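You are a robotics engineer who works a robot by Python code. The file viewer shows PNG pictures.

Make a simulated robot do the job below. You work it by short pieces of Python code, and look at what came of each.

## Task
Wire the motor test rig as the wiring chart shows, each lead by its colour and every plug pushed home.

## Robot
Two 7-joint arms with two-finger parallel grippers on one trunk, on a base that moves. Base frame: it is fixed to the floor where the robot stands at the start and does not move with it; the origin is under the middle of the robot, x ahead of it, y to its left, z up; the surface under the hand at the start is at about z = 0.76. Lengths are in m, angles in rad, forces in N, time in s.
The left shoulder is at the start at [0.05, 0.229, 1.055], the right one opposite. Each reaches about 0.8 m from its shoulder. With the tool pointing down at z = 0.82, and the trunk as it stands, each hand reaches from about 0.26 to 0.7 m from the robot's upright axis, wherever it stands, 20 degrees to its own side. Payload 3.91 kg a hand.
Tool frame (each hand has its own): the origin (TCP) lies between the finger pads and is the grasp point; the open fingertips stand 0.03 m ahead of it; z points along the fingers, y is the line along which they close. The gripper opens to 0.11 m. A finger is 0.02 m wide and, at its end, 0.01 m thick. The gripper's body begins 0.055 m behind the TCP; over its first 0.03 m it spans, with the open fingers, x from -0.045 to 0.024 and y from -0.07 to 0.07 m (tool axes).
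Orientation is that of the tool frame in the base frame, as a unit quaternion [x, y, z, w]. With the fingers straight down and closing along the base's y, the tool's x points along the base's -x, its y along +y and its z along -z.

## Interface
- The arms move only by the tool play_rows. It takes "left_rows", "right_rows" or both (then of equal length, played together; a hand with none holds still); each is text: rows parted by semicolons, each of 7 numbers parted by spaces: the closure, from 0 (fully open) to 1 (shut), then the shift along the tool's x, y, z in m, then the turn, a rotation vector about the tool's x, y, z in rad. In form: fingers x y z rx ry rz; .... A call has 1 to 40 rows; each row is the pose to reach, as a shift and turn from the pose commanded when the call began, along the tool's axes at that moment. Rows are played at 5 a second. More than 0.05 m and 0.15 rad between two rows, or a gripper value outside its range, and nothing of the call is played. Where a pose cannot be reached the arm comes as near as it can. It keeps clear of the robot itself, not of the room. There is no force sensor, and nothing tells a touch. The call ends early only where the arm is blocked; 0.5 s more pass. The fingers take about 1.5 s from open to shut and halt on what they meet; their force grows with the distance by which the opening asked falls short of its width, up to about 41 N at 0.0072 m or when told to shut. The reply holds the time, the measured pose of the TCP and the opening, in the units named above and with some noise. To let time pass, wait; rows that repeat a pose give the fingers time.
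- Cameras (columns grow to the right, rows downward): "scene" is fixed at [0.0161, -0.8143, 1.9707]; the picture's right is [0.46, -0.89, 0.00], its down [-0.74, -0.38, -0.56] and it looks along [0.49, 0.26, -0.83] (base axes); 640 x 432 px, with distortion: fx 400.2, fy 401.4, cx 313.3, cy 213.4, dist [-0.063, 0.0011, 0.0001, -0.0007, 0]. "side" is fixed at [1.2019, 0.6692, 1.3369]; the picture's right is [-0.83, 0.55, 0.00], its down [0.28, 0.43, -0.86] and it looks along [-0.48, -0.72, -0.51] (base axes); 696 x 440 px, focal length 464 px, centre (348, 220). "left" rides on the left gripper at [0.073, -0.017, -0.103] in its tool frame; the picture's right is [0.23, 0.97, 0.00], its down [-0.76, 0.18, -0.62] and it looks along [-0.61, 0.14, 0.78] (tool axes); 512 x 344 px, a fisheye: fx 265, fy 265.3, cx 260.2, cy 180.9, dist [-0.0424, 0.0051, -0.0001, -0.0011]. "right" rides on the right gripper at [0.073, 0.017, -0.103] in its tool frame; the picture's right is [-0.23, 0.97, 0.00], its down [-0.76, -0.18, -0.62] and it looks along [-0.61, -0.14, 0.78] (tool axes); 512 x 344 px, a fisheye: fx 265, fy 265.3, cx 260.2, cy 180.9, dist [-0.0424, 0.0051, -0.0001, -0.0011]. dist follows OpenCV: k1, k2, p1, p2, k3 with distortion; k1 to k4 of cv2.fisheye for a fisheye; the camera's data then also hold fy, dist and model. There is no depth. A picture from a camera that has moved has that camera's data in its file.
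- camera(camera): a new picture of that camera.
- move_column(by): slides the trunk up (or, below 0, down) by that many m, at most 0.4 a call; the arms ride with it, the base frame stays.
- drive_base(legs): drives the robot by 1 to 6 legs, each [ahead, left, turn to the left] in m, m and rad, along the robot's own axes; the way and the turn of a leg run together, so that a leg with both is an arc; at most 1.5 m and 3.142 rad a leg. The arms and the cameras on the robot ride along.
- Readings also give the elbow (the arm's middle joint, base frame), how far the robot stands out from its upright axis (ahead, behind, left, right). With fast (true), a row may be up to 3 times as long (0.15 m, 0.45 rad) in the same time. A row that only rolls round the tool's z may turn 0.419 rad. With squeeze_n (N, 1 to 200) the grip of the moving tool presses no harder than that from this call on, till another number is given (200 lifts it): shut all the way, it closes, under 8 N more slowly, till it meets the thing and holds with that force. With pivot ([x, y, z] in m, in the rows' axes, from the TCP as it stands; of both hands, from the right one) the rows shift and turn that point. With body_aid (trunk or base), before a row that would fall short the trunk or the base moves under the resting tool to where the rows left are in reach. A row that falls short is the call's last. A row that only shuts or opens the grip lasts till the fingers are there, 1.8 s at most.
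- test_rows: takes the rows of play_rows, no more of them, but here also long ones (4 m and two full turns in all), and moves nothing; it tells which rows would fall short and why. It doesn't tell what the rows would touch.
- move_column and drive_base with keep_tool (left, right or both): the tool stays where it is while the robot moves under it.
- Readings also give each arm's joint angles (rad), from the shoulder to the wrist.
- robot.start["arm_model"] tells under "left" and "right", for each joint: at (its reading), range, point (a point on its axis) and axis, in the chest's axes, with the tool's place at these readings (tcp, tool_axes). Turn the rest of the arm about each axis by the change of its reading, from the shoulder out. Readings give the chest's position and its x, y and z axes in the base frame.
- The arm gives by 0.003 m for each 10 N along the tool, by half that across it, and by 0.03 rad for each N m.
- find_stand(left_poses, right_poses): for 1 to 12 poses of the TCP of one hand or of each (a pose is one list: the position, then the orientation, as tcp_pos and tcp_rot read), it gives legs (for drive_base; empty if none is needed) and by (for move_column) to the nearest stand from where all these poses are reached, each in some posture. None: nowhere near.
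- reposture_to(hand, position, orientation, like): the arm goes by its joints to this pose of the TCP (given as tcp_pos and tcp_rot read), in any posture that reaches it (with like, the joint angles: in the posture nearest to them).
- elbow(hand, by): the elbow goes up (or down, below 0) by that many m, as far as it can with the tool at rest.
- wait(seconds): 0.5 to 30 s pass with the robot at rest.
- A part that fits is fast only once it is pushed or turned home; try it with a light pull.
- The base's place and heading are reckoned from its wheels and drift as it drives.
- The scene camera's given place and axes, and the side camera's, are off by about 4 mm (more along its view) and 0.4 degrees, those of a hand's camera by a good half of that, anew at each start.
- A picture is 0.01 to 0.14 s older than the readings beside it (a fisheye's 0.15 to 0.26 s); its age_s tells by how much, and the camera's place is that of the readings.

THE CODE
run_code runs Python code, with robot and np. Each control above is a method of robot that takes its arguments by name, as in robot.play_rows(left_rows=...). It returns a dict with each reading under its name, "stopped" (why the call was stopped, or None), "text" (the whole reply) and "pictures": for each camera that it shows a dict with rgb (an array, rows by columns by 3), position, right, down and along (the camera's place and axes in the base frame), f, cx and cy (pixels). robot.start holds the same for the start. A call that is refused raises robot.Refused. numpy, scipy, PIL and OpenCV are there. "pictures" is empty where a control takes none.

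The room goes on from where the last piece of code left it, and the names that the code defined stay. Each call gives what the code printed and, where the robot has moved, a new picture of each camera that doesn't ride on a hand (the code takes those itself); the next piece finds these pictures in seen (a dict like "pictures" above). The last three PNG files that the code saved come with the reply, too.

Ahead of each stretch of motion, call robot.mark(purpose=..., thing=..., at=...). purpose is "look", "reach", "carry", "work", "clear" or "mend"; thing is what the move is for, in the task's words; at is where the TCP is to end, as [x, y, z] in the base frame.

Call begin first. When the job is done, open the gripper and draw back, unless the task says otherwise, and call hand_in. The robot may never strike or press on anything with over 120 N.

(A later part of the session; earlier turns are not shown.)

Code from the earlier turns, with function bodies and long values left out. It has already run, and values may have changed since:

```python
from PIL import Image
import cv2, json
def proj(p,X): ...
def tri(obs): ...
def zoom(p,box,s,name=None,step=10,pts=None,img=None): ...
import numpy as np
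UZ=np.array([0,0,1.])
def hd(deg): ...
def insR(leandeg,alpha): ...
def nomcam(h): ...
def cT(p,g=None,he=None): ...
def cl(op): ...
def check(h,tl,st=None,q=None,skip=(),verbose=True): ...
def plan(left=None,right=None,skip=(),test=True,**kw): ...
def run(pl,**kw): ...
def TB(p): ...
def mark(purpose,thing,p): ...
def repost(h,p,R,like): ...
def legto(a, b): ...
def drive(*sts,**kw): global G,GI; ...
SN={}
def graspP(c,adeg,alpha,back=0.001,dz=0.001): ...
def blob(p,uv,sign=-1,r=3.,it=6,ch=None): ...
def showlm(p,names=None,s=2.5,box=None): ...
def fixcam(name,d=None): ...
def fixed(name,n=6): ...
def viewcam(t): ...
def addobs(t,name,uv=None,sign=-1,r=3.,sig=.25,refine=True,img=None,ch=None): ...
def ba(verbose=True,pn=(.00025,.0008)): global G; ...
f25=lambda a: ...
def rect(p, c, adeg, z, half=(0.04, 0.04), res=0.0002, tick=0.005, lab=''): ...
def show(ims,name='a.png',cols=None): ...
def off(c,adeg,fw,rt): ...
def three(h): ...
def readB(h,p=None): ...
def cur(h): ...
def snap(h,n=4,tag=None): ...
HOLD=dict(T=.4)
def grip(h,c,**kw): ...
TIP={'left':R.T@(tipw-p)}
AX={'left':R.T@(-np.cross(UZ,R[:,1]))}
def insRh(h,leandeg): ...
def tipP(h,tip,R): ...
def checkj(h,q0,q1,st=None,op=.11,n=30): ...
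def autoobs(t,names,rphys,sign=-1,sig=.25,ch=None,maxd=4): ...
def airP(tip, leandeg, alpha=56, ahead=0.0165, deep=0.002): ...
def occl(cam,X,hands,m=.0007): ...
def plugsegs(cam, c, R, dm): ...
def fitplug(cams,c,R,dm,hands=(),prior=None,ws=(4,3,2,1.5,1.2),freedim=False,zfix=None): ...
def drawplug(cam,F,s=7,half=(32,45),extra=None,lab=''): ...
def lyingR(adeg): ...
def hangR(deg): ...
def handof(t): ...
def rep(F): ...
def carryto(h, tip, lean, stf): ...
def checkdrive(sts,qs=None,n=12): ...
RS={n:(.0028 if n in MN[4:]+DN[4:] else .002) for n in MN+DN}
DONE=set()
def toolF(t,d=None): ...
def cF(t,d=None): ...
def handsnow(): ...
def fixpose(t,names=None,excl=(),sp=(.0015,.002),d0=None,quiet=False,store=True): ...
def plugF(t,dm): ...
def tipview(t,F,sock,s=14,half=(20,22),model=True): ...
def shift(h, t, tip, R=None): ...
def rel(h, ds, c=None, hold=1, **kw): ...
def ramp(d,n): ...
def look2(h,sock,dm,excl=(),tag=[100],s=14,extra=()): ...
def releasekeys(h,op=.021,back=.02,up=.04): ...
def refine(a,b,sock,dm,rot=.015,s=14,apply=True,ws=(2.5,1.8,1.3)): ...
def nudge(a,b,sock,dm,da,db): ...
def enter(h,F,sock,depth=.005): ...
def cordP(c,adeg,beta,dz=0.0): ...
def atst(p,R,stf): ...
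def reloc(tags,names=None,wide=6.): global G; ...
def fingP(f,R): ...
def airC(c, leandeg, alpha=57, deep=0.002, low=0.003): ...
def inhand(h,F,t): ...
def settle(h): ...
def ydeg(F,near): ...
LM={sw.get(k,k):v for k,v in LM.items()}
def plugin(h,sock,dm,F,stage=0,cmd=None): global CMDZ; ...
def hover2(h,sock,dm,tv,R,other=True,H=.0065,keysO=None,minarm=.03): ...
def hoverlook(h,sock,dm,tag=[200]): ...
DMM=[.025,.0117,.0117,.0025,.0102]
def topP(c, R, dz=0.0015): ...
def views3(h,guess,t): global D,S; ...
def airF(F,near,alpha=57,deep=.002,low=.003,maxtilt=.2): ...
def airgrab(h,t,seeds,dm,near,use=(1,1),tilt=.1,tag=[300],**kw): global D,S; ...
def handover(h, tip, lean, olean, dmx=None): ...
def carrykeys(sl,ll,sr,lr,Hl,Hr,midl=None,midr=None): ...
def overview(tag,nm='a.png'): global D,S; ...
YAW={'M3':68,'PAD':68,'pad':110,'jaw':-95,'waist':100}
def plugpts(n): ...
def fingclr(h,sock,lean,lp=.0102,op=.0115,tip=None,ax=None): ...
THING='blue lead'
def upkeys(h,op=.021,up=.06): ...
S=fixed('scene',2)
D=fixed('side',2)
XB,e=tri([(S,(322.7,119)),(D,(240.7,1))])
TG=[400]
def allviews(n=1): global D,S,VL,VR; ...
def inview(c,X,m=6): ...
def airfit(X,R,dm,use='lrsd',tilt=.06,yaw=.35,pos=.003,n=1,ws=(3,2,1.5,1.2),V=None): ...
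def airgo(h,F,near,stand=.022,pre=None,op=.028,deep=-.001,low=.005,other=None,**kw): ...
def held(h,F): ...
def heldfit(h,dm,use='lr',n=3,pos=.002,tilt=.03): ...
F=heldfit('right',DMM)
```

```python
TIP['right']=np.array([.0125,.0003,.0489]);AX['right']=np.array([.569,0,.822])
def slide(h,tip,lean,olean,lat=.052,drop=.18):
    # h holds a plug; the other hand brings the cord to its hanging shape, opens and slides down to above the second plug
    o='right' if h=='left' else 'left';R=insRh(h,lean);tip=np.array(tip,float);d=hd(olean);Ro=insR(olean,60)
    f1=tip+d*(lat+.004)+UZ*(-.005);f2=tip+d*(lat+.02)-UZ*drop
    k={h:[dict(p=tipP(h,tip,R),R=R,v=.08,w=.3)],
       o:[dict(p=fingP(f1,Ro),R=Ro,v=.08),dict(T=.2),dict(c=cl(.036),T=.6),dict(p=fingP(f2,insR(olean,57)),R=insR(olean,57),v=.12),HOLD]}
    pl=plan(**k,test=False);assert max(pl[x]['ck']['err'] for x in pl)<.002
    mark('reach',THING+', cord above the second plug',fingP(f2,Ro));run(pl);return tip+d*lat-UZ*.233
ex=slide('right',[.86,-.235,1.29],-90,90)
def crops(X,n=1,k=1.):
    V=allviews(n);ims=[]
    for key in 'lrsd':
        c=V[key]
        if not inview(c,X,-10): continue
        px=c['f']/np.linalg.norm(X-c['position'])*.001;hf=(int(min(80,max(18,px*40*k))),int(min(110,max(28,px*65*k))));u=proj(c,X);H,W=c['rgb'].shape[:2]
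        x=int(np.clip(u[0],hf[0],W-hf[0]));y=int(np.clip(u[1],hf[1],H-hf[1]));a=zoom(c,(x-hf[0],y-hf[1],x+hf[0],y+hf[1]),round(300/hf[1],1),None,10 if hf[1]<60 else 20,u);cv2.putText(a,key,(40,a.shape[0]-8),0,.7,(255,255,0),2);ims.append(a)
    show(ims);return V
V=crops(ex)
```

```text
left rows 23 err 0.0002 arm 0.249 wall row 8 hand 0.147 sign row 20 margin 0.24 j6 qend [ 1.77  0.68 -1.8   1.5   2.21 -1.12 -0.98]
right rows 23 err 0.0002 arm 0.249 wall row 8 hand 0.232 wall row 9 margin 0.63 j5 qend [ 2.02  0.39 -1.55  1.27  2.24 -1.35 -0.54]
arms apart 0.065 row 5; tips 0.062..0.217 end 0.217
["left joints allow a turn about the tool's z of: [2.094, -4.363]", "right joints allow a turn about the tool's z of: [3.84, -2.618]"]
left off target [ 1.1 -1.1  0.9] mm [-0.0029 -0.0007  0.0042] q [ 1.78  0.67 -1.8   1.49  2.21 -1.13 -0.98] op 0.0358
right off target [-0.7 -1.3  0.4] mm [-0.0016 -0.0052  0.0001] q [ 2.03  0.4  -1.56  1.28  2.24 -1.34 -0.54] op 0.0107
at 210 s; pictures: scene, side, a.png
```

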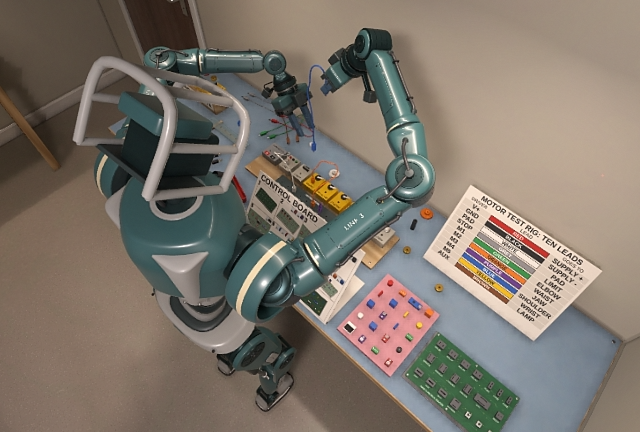

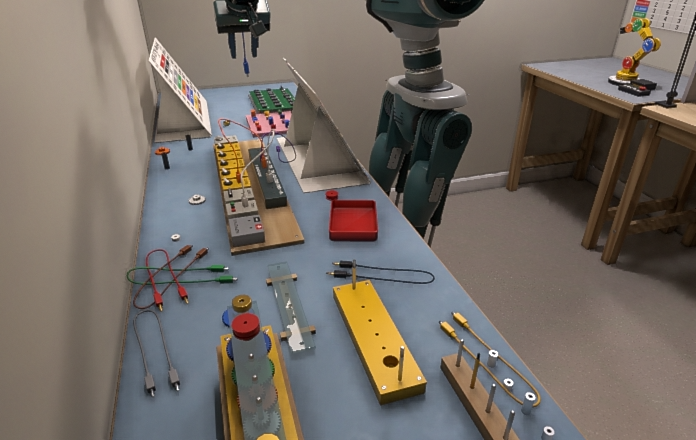

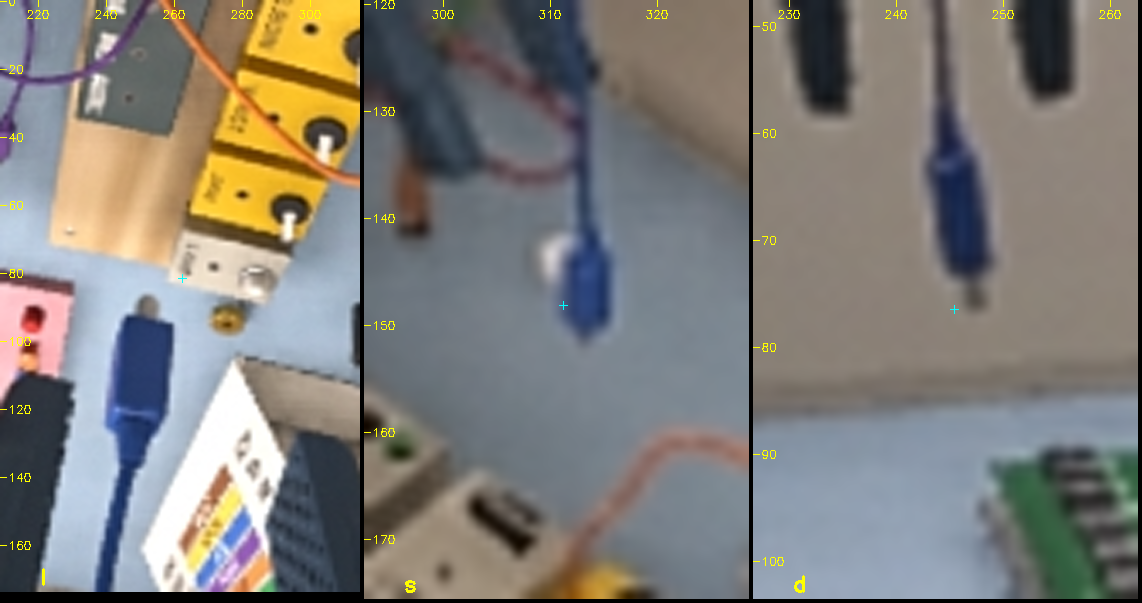

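```python
X,e=tri([(V['l'],(250,108)),(V['s'],(313.4,146.3)),(V['d'],(245.8,67.5))]);print(X,e)
F=airfit(X,hangR(90),DMM,'lsd',V=V)
def pinchabove(o,F,lean,above=.05,deep=-.003):
    Ro=insR(lean,57);f=F['c']+UZ*above+hd(lean)*deep;pa=fingP(f,Ro)
    pl=plan(**{o:[dict(p=pa,R=Ro,v=.06,c=cl(.018)),dict(T=.2)]},test=False);run(pl);grip(o,1.0)
pinchabove('left',F,90)
F=airfit(F['c'],F['R'],DMM,'lsd',pos=.004)
```

```text
[ 0.8561 -0.195   1.0753] [array([0.68, 0.72]), array([-0.36,  0.31]), array([-0.29, -0.11])]
c [ 0.8556 -0.1964  1.0758] tip [ 0.8546 -0.1969  1.0532] ax [-0.047 -0.02  -0.999] y [ 0.033  0.999 -0.022] sd [0.07 0.33 0.25] [0.014 0.009 0.017] dm [25.  11.7 11.7  2.5 10.2] rms 0.25 n 39
{'l': 13, 's': 15, 'd': 11}
left rows 8 err 0.0002 arm 0.249 wall row 0 hand 0.149 sign row 0 margin 0.66 j5 qend [ 1.81  0.61 -1.79  1.52  2.21 -1.1  -0.88]
arms apart 0.105 row 6; tips 0.192..0.216 end 0.192
["left joints allow a turn about the tool's z of: [2.269, -4.189]"]
left off target [-0.7  1.  -0.4] mm [-0.0041 -0.0009 -0.0019] q [ 1.81  0.6  -1.8   1.51  2.22 -1.1  -0.9 ] op 0.0181
left opening 0.0019 t 212.3
c [ 0.8555 -0.2017  1.0744] tip [ 0.8553 -0.1994  1.0518] ax [-0.012  0.102 -0.995] y [0.225 0.969 0.097] sd [0.08 0.3  0.34] [0.022 0.011 0.024] dm [25.  11.7 11.7  2.5 10.2] rms 0.31 n 32
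{'l': 10, 's': 13, 'd': 9}
at 212 s; pictures: scene, side, a.png
```

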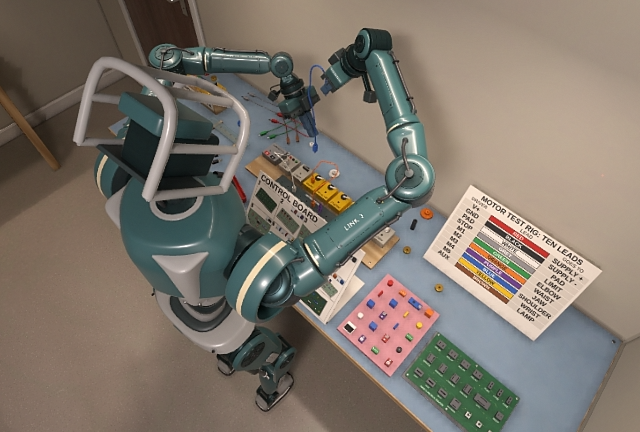

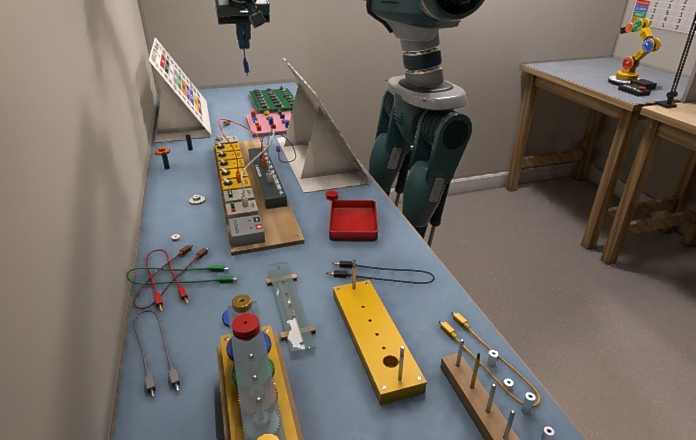

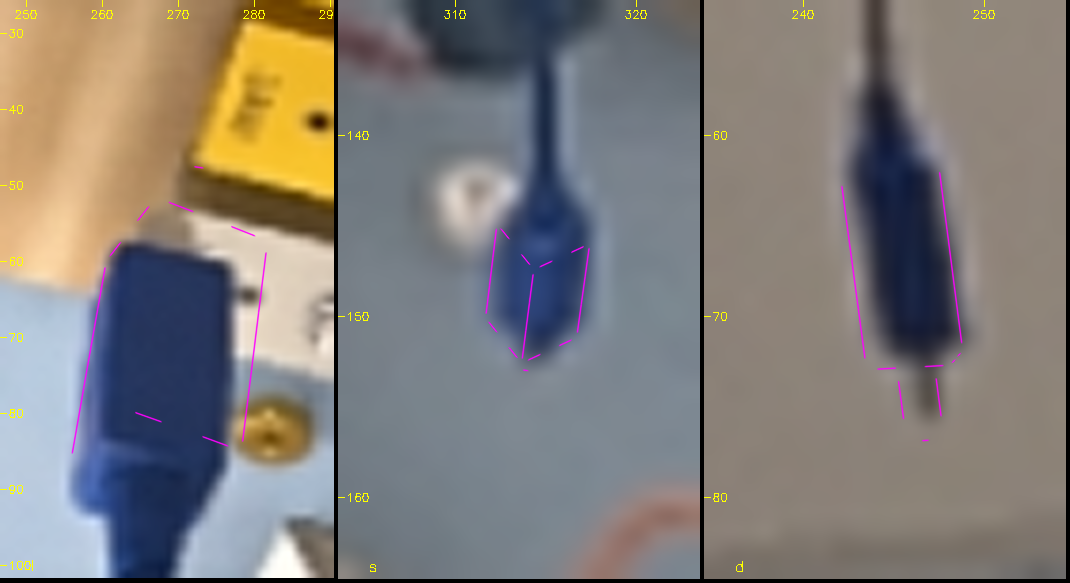

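```python
def inkeys(h,sock,lean,H=.0065,far=.19,pre=()):
    R=insRh(h,lean);z=R[:,2];s=LM[sock]
    return list(pre)+[dict(p=tipP(h,s+UZ*.025-z*far,R),R=R,v=.16),dict(p=tipP(h,s+UZ*.025,R),v=.11),dict(p=tipP(h,s+UZ*H,R),v=.035),HOLD],R
def outkeys(h,op=.021,far=.20):
    p,R=cur(h);z=R[:,2]
    return [dict(p=p-UZ*.0005,c=cl(op),T=.5),dict(T=.3),dict(p=p-z*.03+UZ*.004,v=.07),dict(p=p-z*far+UZ*.015,v=.14)]
def hoverlook1(h,sock,dm,n=5):
    V=allviews(n);a=VL if h=='left' else VR;SN[a]['hands']=[handof(VL),handof(VR)];fixpose(a,excl=[sock]);F=plugF(a,dm);c=cF(a)
    u=proj(c,LM[sock]);r=np.linalg.norm(proj(c,LM[sock]+[RS[sock],0,0])-u);bb,pk=blob(c,u,-1,r+1.2)
    print('socket seen - marked px',None if bb is None else (bb-u).round(2),'pk',round(pk),'tip-socket mm',((F['tip']-LM[sock])*1e3).round(2),'ax',F['ax'].round(3),'arm clr',[round(check(x,[(*cur(x),1)],verbose=False)['arm'],3) for x in('left','right')])
    ims=[tipview(a,F,sock,12,(22,25))]
    for k in 'sd':ims.append(drawplug(V[k],F,20,(10,15),extra=LM[sock],lab=k))
    show(ims);show([zoom(S,(240,90,420,260),3.4,None,20),zoom(D,(185,60,345,250),3.1,None,20),zoom(SN[VL],(70,0,450,240),1.6,None,50),zoom(SN[VR],(70,0,450,240),1.6,None,50)],'b.png',2)
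    return a,F
pL,RL=cur('left');RR_=insRh('right',-98)
kr,RR_=inkeys('right','shoulder',-98,pre=[dict(p=tipP('right',[.885,-.30,1.15],RR_),R=RR_,v=.15)])
kl=[dict(T=.6),dict(p=pL+np.array([.885,-.155,1.033])-[.855,-.198,1.053],v=.04)]
pl=plan(left=kl,right=kr,test=True,skip=('knobs',))
```

```text
left rows 27 err 0.0001 arm 0.224 wall row 12 hand 0.167 sign row 0 margin 0.62 j5 qend [ 1.75  0.63 -1.8   1.37  2.24 -1.16 -1.06]
right rows 27 err 0.0003 arm 0.038 sign row 23 hand 0.041 mods row 24 margin 0.56 j2 qend [ 1.18  0.16 -1.79  0.89  1.94 -0.64 -0.88]
arms apart 0.097 row 3; tips 0.130..0.281 end 0.281
test: every row is in reach
at 212 s; pictures: scene, side
```

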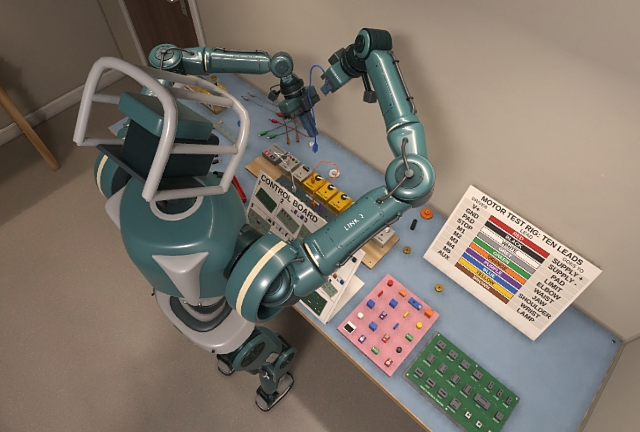

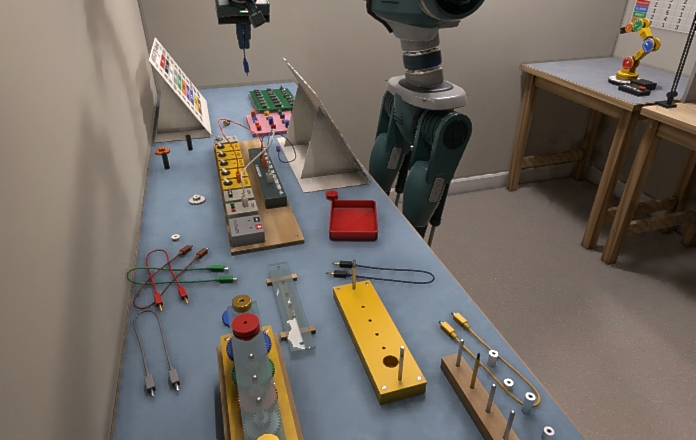

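```python
kl=[dict(T=1.6),dict(p=pL+np.array([.865,-.175,.975])-[.855,-.198,1.053],v=.05)]
pl=plan(left=kl,right=kr,test=False,skip=('knobs',))
mark('carry',THING,tipP('right',LM['shoulder'],RR_));run(pl)
a,F=hoverlook1('right','shoulder',DMM)
```

```text
left rows 27 err 0.0002 arm 0.202 sign row 18 hand 0.115 sign row 19 margin 0.64 j5 qend [ 1.67  0.63 -1.85  1.47  2.17 -1.01 -1.02]
right rows 27 err 0.0003 arm 0.038 sign row 23 hand 0.041 mods row 24 margin 0.56 j2 qend [ 1.18  0.16 -1.79  0.89  1.94 -0.64 -0.88]
arms apart 0.097 row 3; tips 0.115..0.223 end 0.223
["left joints allow a turn about the tool's z of: [2.094, -4.363]", "right joints allow a turn about the tool's z of: [4.189, -2.094]"]
left off target [0.6 0.2 0.7] mm [ 0.0013  0.0011 -0.0004] q [ 1.67  0.62 -1.86  1.46  2.18 -1.   -1.03] op 0.0019
right off target [-1.9  2.   0.9] mm [ 0.0022  0.0031 -0.001 ] q [ 1.17  0.17 -1.77  0.9   1.92 -0.65 -0.87] op 0.0107
R406 fix [-1.   0.2  0.6 -1.4 -1.   2.2] {'elbow': 0.08, 'STOP': 0.53, 'M1': 0.28}
socket seen - marked px [0.2  0.16] pk 80 tip-socket mm [-3.01  2.21  7.99] ax [-0.002  0.001 -1.   ] arm clr [np.float64(0.204), np.float64(0.037)]
at 218 s; pictures: scene, side, a.png, b.png
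```

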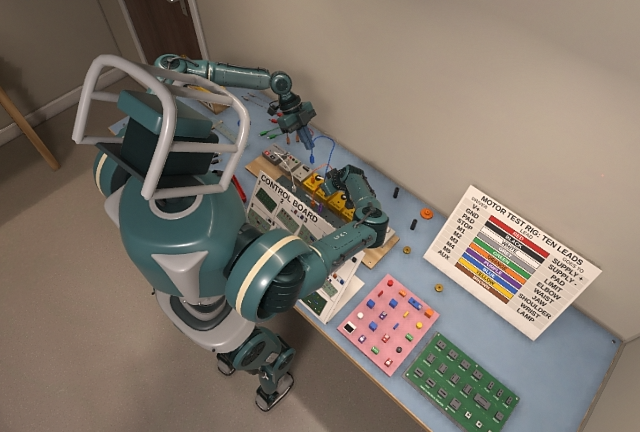

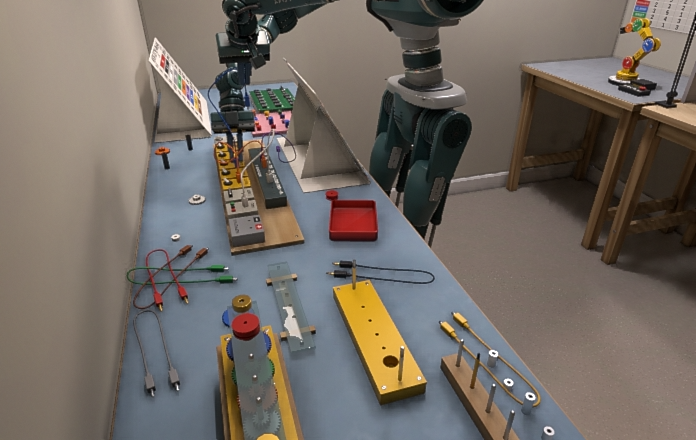

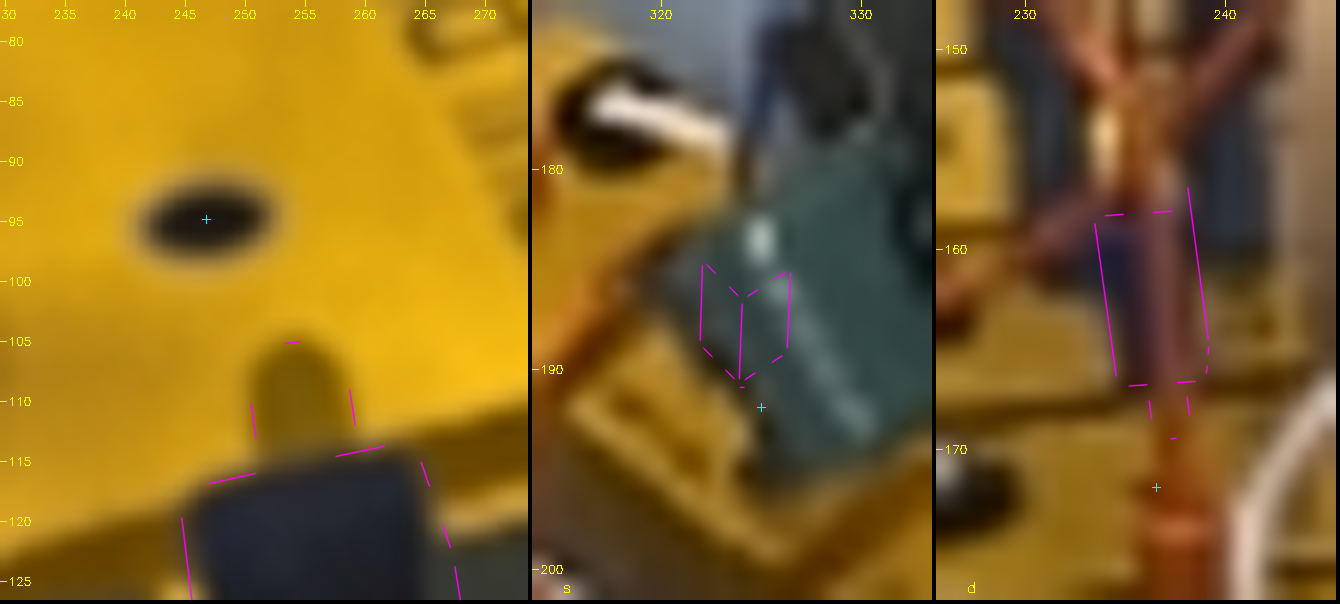

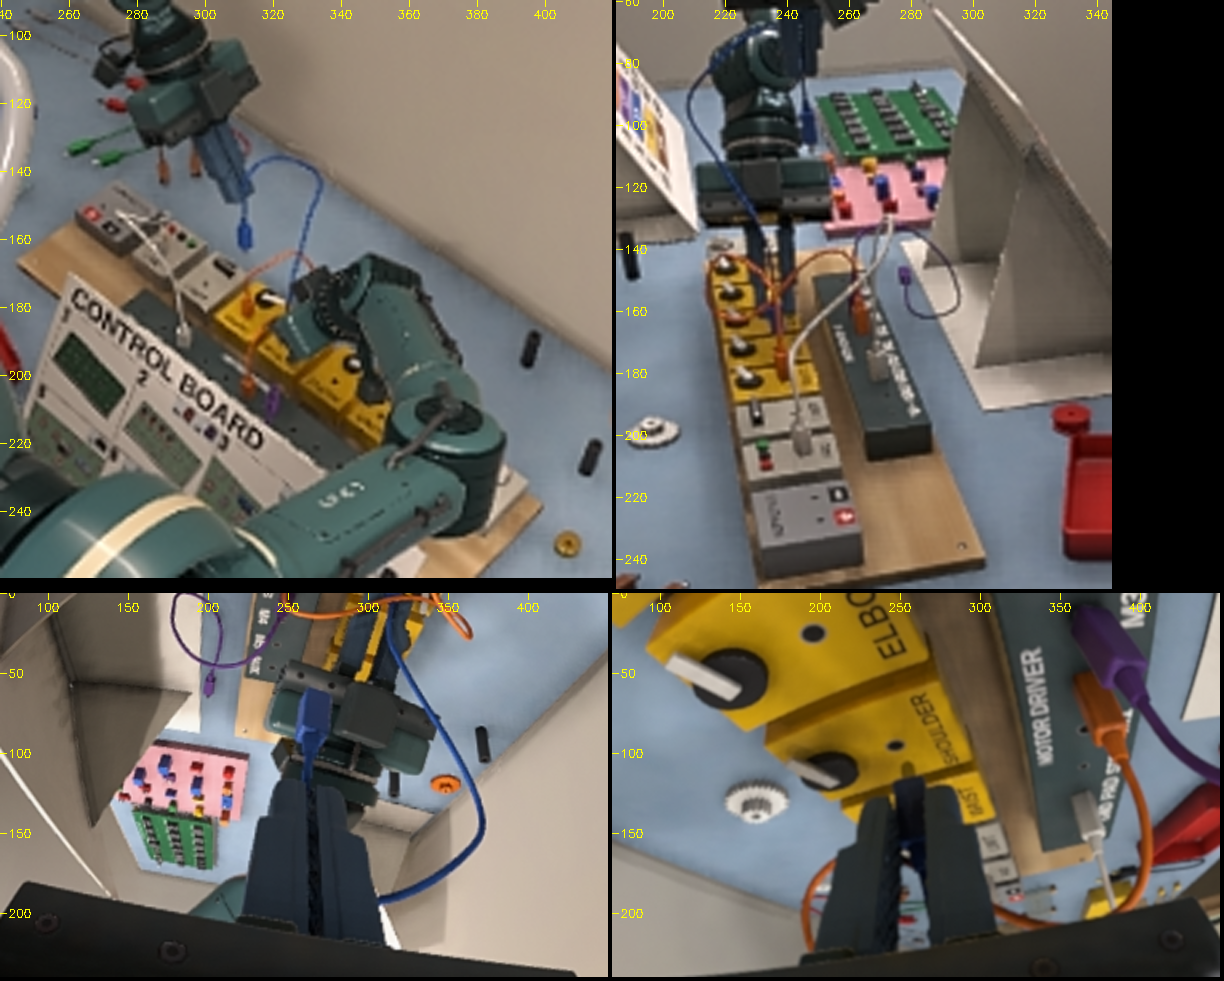

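```python
def plugin1(h,sock,dm,F,stage=0,lean=None,push=.0035):
    global CMDZ
    lp=dm[4];ims=[]
    def lk(lab):
        TG[0]+=1;a='%s%d'%(h[0].upper(),TG[0]);snap(h,5,a);SN[a]['hands']=handsnow();fixpose(a,excl=[sock]);F=plugF(a,dm);e=F['tip']-LM[sock]
        print(lab,'tip-socket mm',(e*1e3).round(2),'ax',F['ax'].round(3));im=tipview(a,F,sock,9,(22,25));cv2.putText(im,lab,(40,440),0,.6,(255,255,0),2);ims.append(im);return a,F,e
    mark('work',THING,cur(h)[0]-UZ*((F['tip']-LM[sock])[2]+lp))
    if stage==0:
        enter(h,F,sock,.0055);CMDZ=-.0055
        a,F,e=lk('entered')
        if e[2]>-.0024 or np.hypot(e[0],e[1])>.0015: show(ims);print('NOT IN');return a,F,False
    else: e=F['tip']-LM[sock]
    dz=-(lp+e[2])-push;rel(h,ramp([-e[0]*.5,-e[1]*.5,dz],4),hold=2);CMDZ+=dz
    a,F,e=lk('home');z0=e[2]
    if e[2]>-lp+.001: show(ims);print('NOT HOME');return a,F,False
    up=(e[2]-CMDZ)+.0017;rel(h,ramp([0,0,up],3),hold=2);CMDZ+=up
    a,F,e=lk('pulled');show(ims)
    ok=e[2]-z0<.0005;print('HOLDS' if ok else 'CAME OUT')
    if ok:
        DONE.add(sock);x=cur(h)[1][:,0];YAW[sock]=np.degrees(np.arctan2(x[1],x[0]))
    return a,F,ok
a,F,ok=plugin1('right','shoulder',DMM,F)
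```

```text
right moved [ 2.9 -3.4 -8.5] asked [  3.   -2.2 -13.5] op 0.0107 t 219.3
R407 fix [-0.3  0.8  0.5 -1.6 -1.3  2.2] {'elbow': 0.08, 'STOP': 0.38, 'M1': 0.18}
entered tip-socket mm [ 0.64 -0.23 -0.53] ax [-0.001  0.008 -1.   ]
NOT IN
at 219 s; pictures: scene, side, a.png
```

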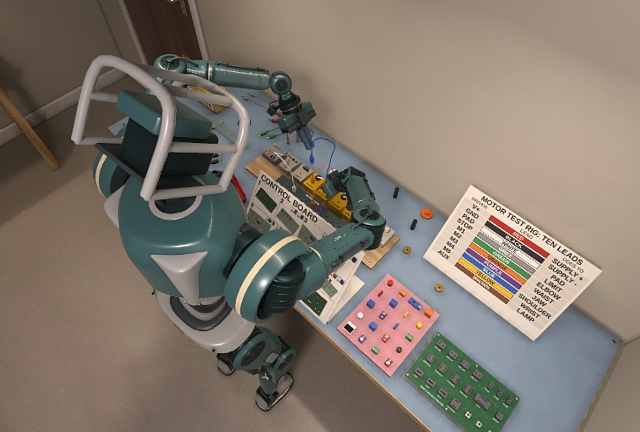

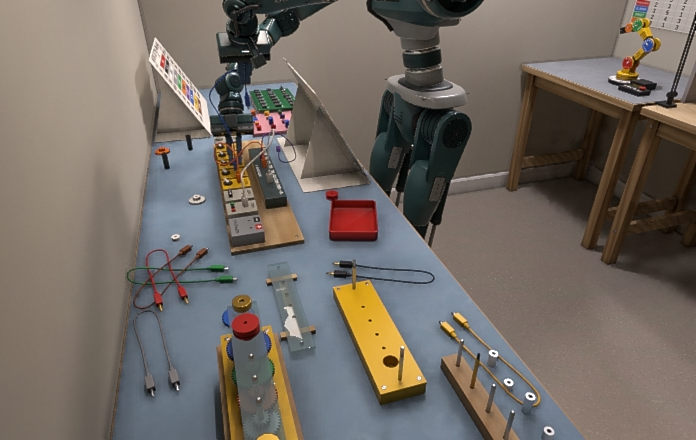

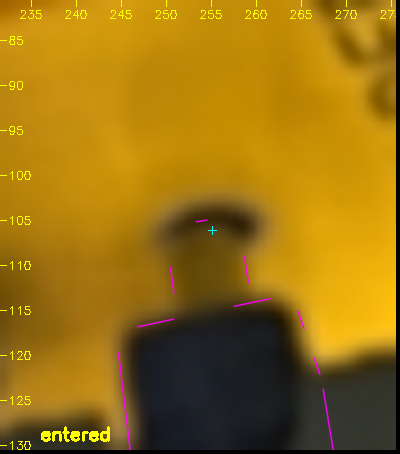

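```python
D=fixed('side',16);S=fixed('scene',12);snap('right',10,'R50');fixpose('R50',excl=['shoulder']);F=plugF('R50',DMM);print((F['tip']-LM['shoulder'])*1e3)
p,R=toolF('R50');fc=np.array([p+R@[sx*.0095,sy*(.0054+dy),.0295] for sx in(-1,1) for sy in(-1,1) for dy in(0.0005,.01)])
im1=drawplug(D,F,24,(13,14),extra=np.r_[fc,[LM['shoulder']]])
c=dict(cF('R50'));c['rgb']=np.clip((c['rgb']/255.)**.5*300,0,255).astype(np.uint8)
im2=drawplug(c,F,9,(25,40),extra=np.r_[fc,[LM['shoulder']]])
u=proj(D,F['c']+F['ax']*.006);x0=int(u[0]-13);y0=int(u[1]-14)
show([im1,zoom(D,(x0,y0,x0+26,y0+28),24,None,10),im2])
```

```text
R50 fix [-0.3  0.8  0.5 -1.6 -1.3  2.2] {'elbow': 0.08, 'STOP': 0.37, 'M1': 0.18}
[ 0.6352 -0.2348 -0.5334]
at 219 s; pictures: a.png
```

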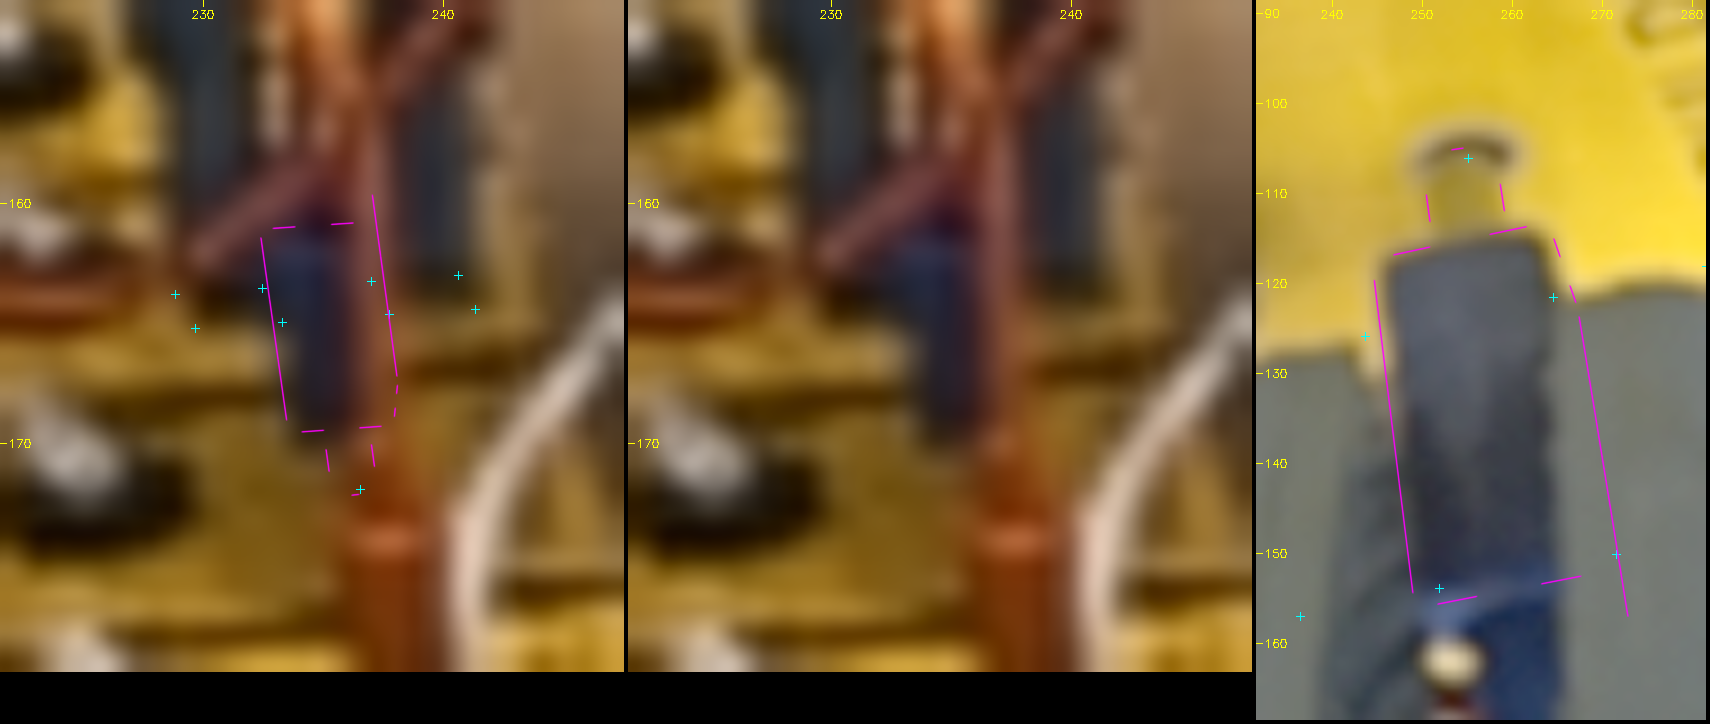

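```python
def deeper(h,d):
    tc=nomcam(h)[0];r=TIP[h]-tc;r/=np.linalg.norm(r);TIP[h]=TIP[h]+r*d
deeper('right',.0012);F=plugF('R50',DMM);e=F['tip']-LM['shoulder'];print(e*1e3)
CMDZ-=.0007
lat=-e*[1,1,0]
rel('right',[lat*.5+UZ*.002,lat+UZ*.002,lat],hold=2)
snap('right',5,'R51');fixpose('R51',excl=['shoulder']);F=plugF('R51',DMM);print((F['tip']-LM['shoulder'])*1e3)
show([tipview('R51',F,'shoulder',9,(22,25))])
```

```text
[ 0.8929  0.7387 -1.186 ]
right moved [-1.6 -1.  -2.5] asked [-0.9 -0.7  0. ] op 0.0107 t 220.4
R51 fix [ 0.5  0.6  0.7 -1.8 -1.4  2.4] {'elbow': 0.08, 'STOP': 0.35, 'M1': 0.16}
[-0.0279 -0.5884 -3.4919]
at 220 s; pictures: scene, side, a.png
```

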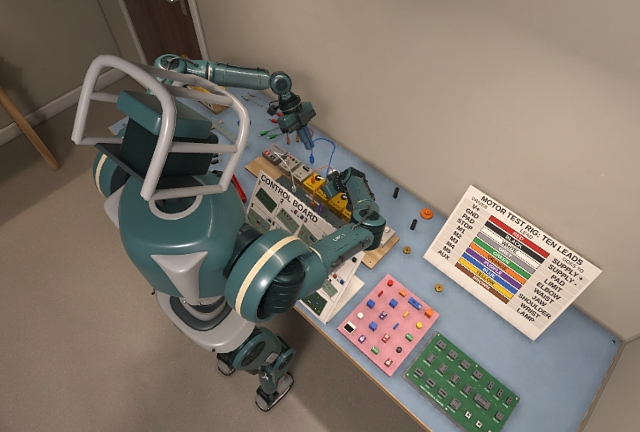

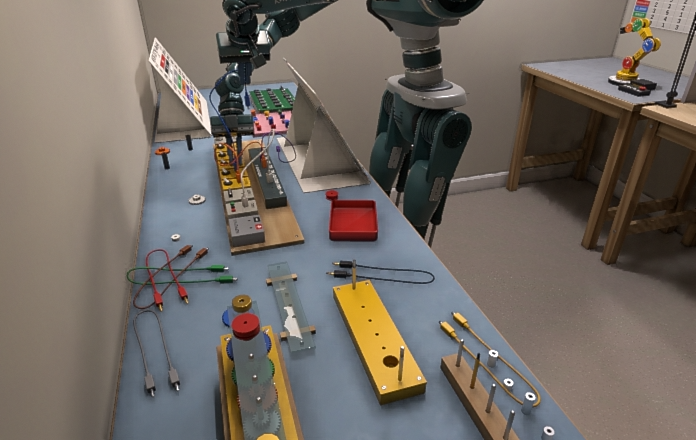

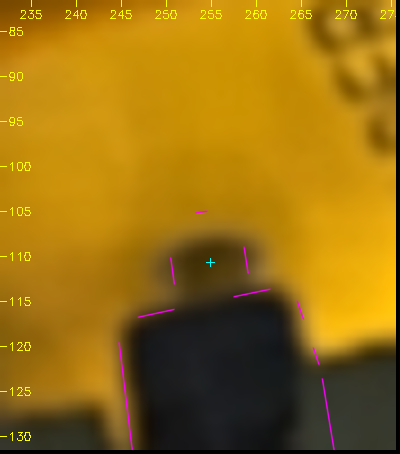

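```python
deeper('right',.0005);CMDZ-=.0003;F=plugF('R51',DMM)
a,F,ok=plugin1('right','shoulder',DMM,F,stage=1)
```

```text
right moved [ 1.2 -0.5 -5.5] asked [-0.   0.1 -9.9] op 0.0107 t 221.7
R408 fix [-0.8  1.   0.8 -1.8 -1.4  2.2] {'elbow': 0.08, 'STOP': 0.68, 'M1': 0.21}
home tip-socket mm [ 0.1  -0.15 -9.15] ax [-0.001  0.009 -1.   ]
NOT HOME
at 222 s; pictures: scene, side, a.png
```

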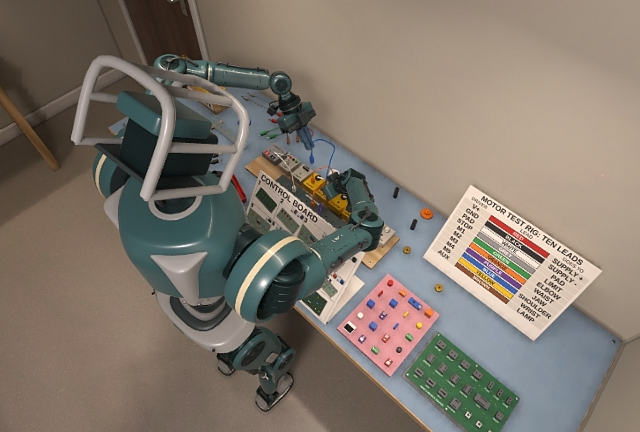

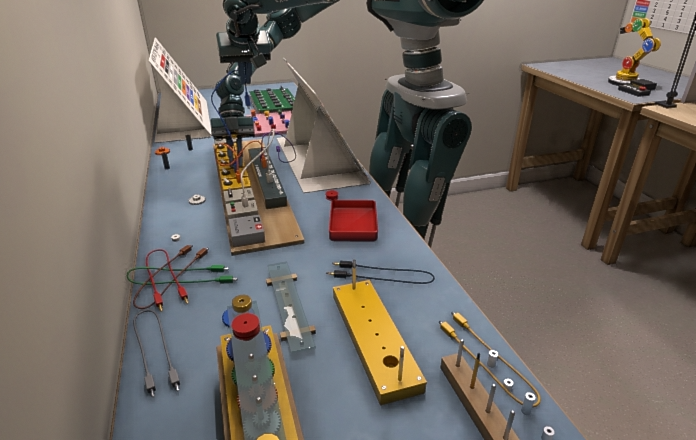

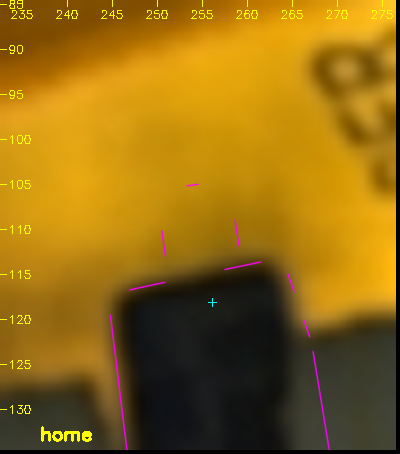

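```python
def depth(h,sock,dm,names=None):
    TG[0]+=1;a='%s%d'%(h[0].upper(),TG[0]);snap(h,5,a);SN[a]['hands']=handsnow();fixpose(a,names=names,excl=[sock]);F=plugF(a,dm);e=F['tip']-LM[sock];print('tip-socket',(e*1e3).round(2));return a,F,e
a0,F,e0=depth('right','shoulder',DMM,['elbow','M1'])
rel('right',ramp([0,0,-.002],2),hold=2);CMDZ-=.002
a1,F,e1=depth('right','shoulder',DMM,['elbow','M1'])
up=(e1[2]-CMDZ)+.0017;rel('right',ramp([0,0,up],3),hold=2);CMDZ+=up
a2,F,e2=depth('right','shoulder',DMM,['elbow','M1'])
show([tipview(t,plugF(t,DMM),'shoulder',9,(22,25)) for t in(a0,a1,a2)])
```

```text
R409 fix [-0.8  0.9  0.8 -1.7 -1.5  2.6] {'elbow': 0.08, 'M1': 0.15}
tip-socket [ 0.06 -0.18 -9.12]
right moved [-0.1 -0.1 -0.1] asked [ 0.  0. -2.] op 0.0107 t 222.6
R410 fix [-0.7  1.   0.8 -1.7 -1.4  2.5] {'elbow': 0.08, 'M1': 0.15}
tip-socket [ 0.06 -0.09 -9.2 ]
right moved [-0.   0.5  0.4] asked [ 0.   0.  10.9] op 0.0107 t 223.7
R411 fix [-0.8  0.9  0.8 -1.1 -0.9  1.8] {'elbow': 0.05, 'M1': 0.09}
tip-socket [-0.05 -0.31 -9.03]
at 224 s; pictures: scene, side, a.png
```

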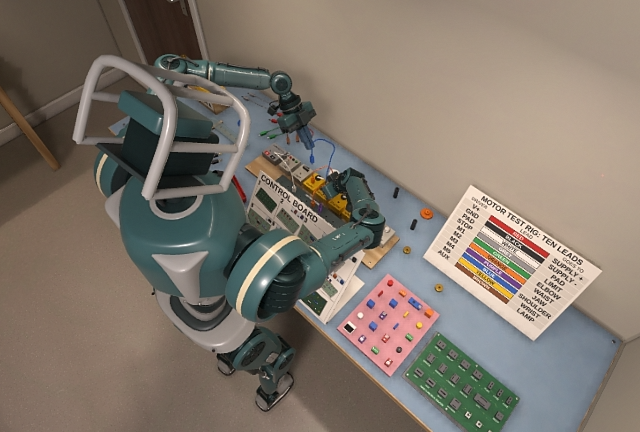

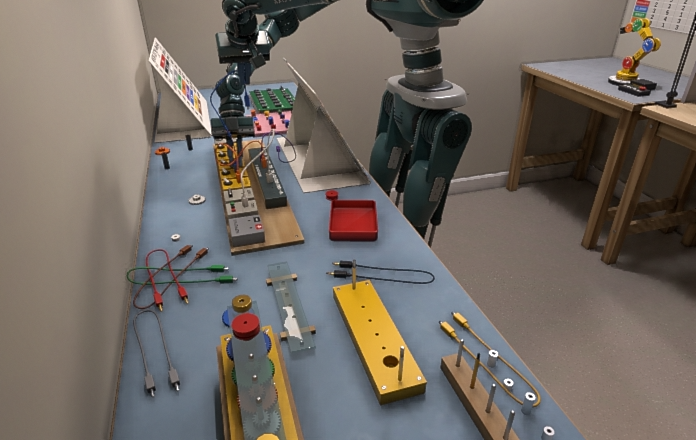

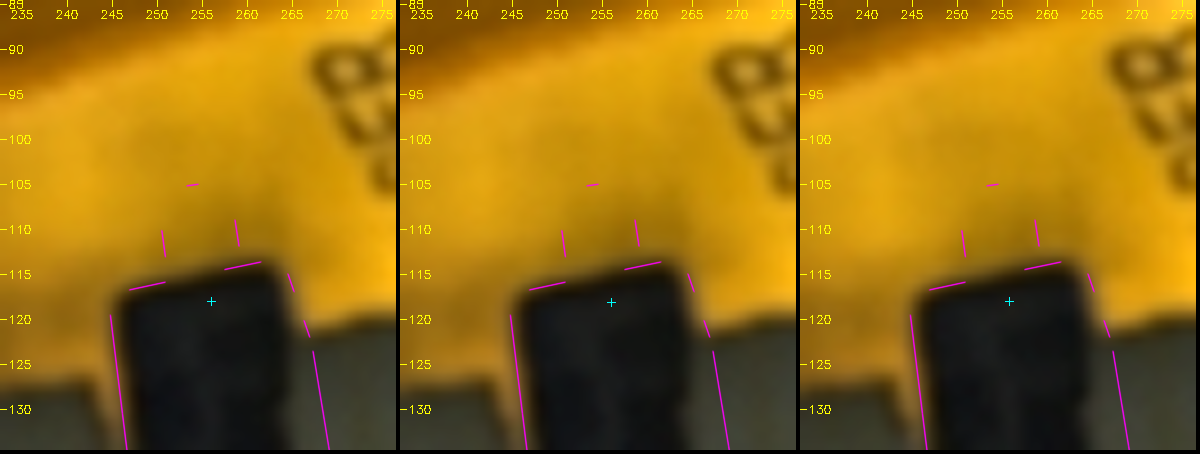

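```python
DONE.add('shoulder');YAW['shoulder']=-98
pL,RL=cur('left');tA=np.array([.843,-.205,.975]);XA=tA+UZ*.0227
pa,Ra=airC(XA,-90,deep=-.001,low=.005)
kr=outkeys('right',far=.19)+[dict(p=pa+hd(-90)*.06,R=Ra,c=cl(.034),v=.1),HOLD]
kl=[dict(T=1.6),dict(p=pL+tA-[.865,-.175,.975],v=.04)]
pl=plan(left=kl,right=kr,test=False,skip=('knobs',))
mark('reach',THING+', second plug',pa);run(pl)
V=crops(XA)
show([zoom(S,(240,90,420,260),3.4,None,20),zoom(D,(185,60,345,250),3.1,None,20)],'b.png',2)
```

```text
left rows 22 err 0.0002 arm 0.185 sign row 14 hand 0.099 sign row 15 margin 0.68 j5 qend [ 1.7   0.61 -1.88  1.58  2.14 -0.93 -0.92]
right rows 22 err 0.0002 arm 0.028 sign row 2 hand 0.025 mods row 3 margin 0.53 j2 qend [ 1.56  0.55 -1.85  1.62  1.87 -0.78 -0.59]
arms apart 0.079 row 19; tips 0.083..0.239 end 0.083
["left joints allow a turn about the tool's z of: [2.094, -4.363]", "right joints allow a turn about the tool's z of: [4.189, -2.443]"]
left off target [ 0.7 -0.1  0.7] mm [ 0.0001 -0.001  -0.0004] q [ 1.69  0.6  -1.87  1.57  2.13 -0.93 -0.92] op 0.0019
right off target [-0.5  1.3  1.3] mm [0.0024 0.0043 0.0002] q [ 1.55  0.56 -1.83  1.62  1.86 -0.79 -0.59] op 0.034
at 228 s; pictures: scene, side, a.png, b.png
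```

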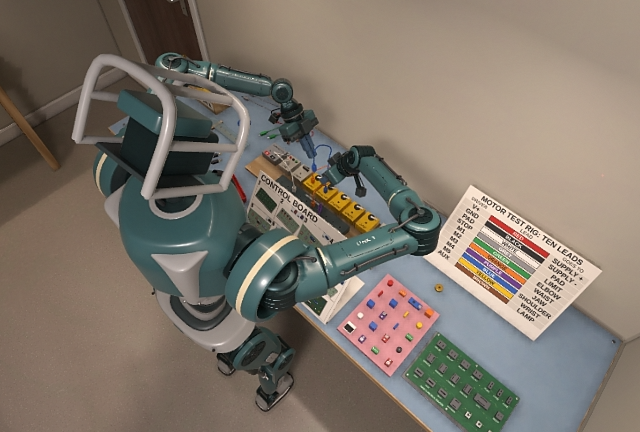

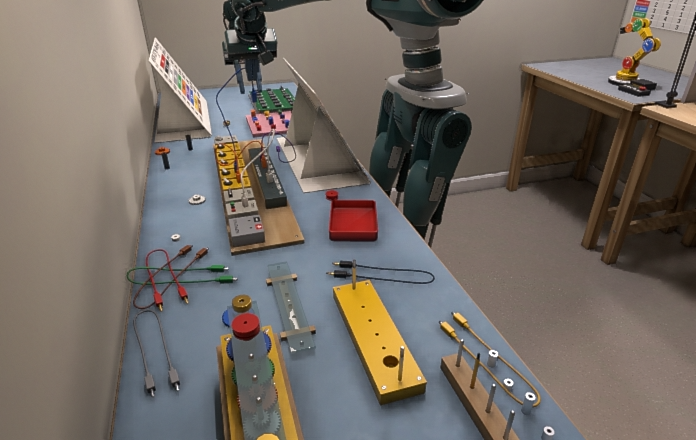

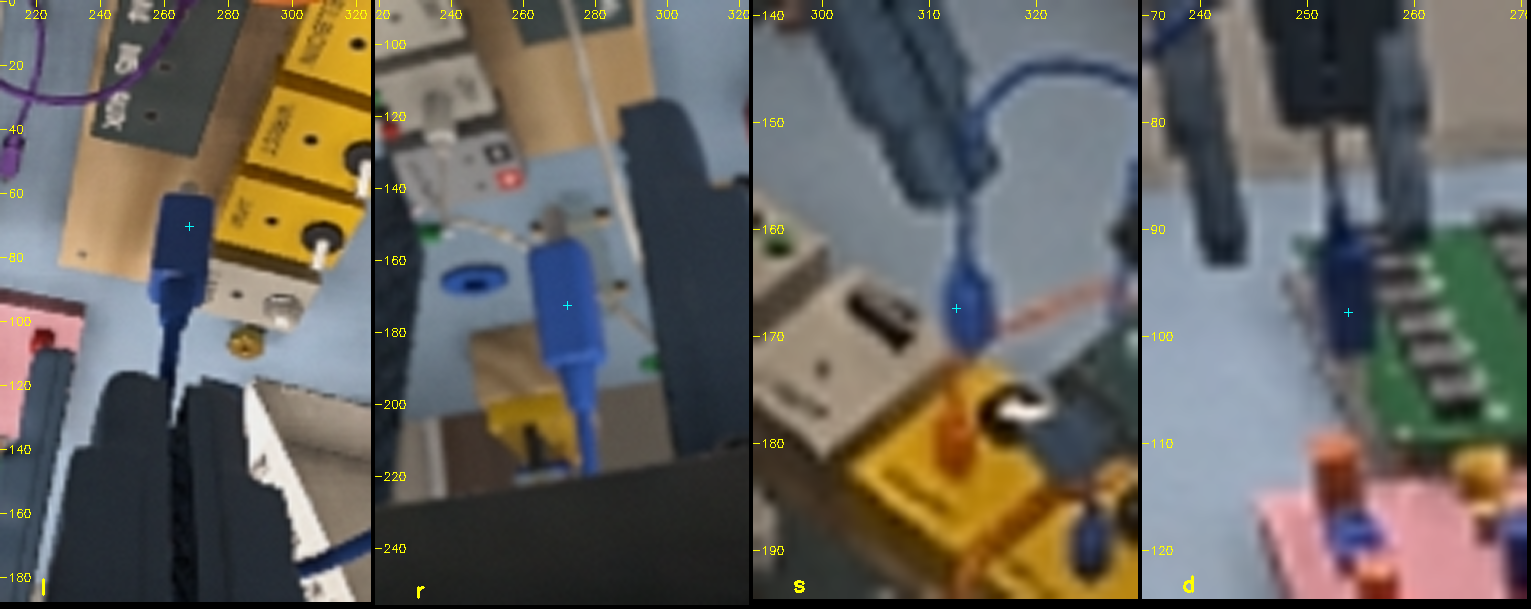

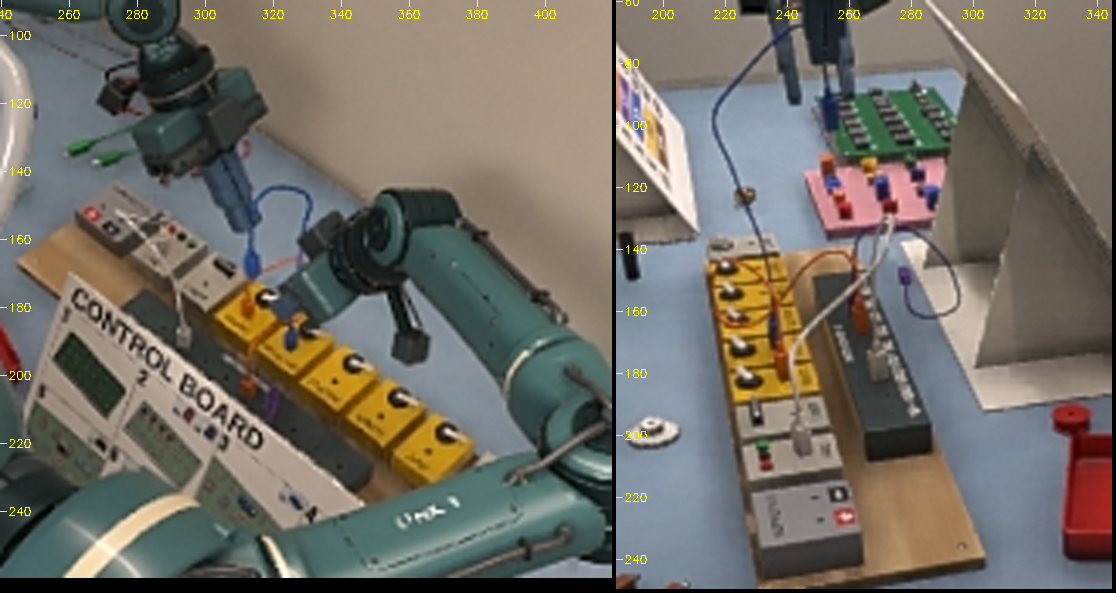

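```python
X,e=tri([(V['l'],(265.7,75)),(V['r'],(272,172)),(V['s'],(313.5,167)),(V['d'],(253.7,96))]);print(X,e)
F=airfit(X,hangR(-90),DMM,'lrs',V=V,yaw=.2);im=np.array(Image.open('a.png'))
airgo('right',F,-90)
F=airfit(F['c'],F['R'],DMM,'lr',tilt=.03,yaw=.05,pos=.002,n=2);held('right',F);show([im],'b.png')
```

```text
[ 0.8429 -0.2085  1.0002] [array([0.39, 0.89]), array([-0.16,  1.9 ]), array([-0.21,  0.46]), array([-0.15,  0.34])]
c [ 0.8427 -0.2107  0.9998] tip [ 0.8426 -0.2123  0.9772] ax [-0.006 -0.07  -0.998] y [ 0.086 -0.994  0.07 ] sd [0.07 0.15 0.11] [0.012 0.007 0.016] dm [25.  11.7 11.7  2.5 10.2] rms 0.23 n 35
{'l': 13, 'r': 12, 's': 10}
lean -85.1
right rows 9 err 0.0002 arm 0.145 sign row 0 hand 0.068 sign row 0 margin 0.74 j3 qend [ 1.56  0.35 -1.82  1.46  1.87 -0.88 -0.6 ]
arms apart 0.023 row 6; tips 0.051..0.080 end 0.051
["right joints allow a turn about the tool's z of: [4.014, -2.443]"]
right off target [ 0.2 -0.4 -0.2] mm [ 0.0018 -0.0022 -0.0061] q [ 1.58  0.36 -1.84  1.48  1.88 -0.86 -0.59] op 0.0281
want centre [-0.0003 -0.      0.0277]
c [ 0.8432 -0.2106  0.9994] tip [ 0.8436 -0.2123  0.9768] ax [ 0.014 -0.076 -0.997] y [ 0.157 -0.985  0.077] sd [0.05 0.12 0.09] [0.01  0.006 0.013] dm [25.  11.7 11.7  2.5 10.2] rms 0.25 n 25
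{'l': 13, 'r': 12}
right TIP [ 0.012  -0.0004  0.0472] AX [ 0.552 -0.005  0.834] centre [-0.0005 -0.0003  0.0282]
at 230 s; pictures: scene, side, a.png, b.png
```

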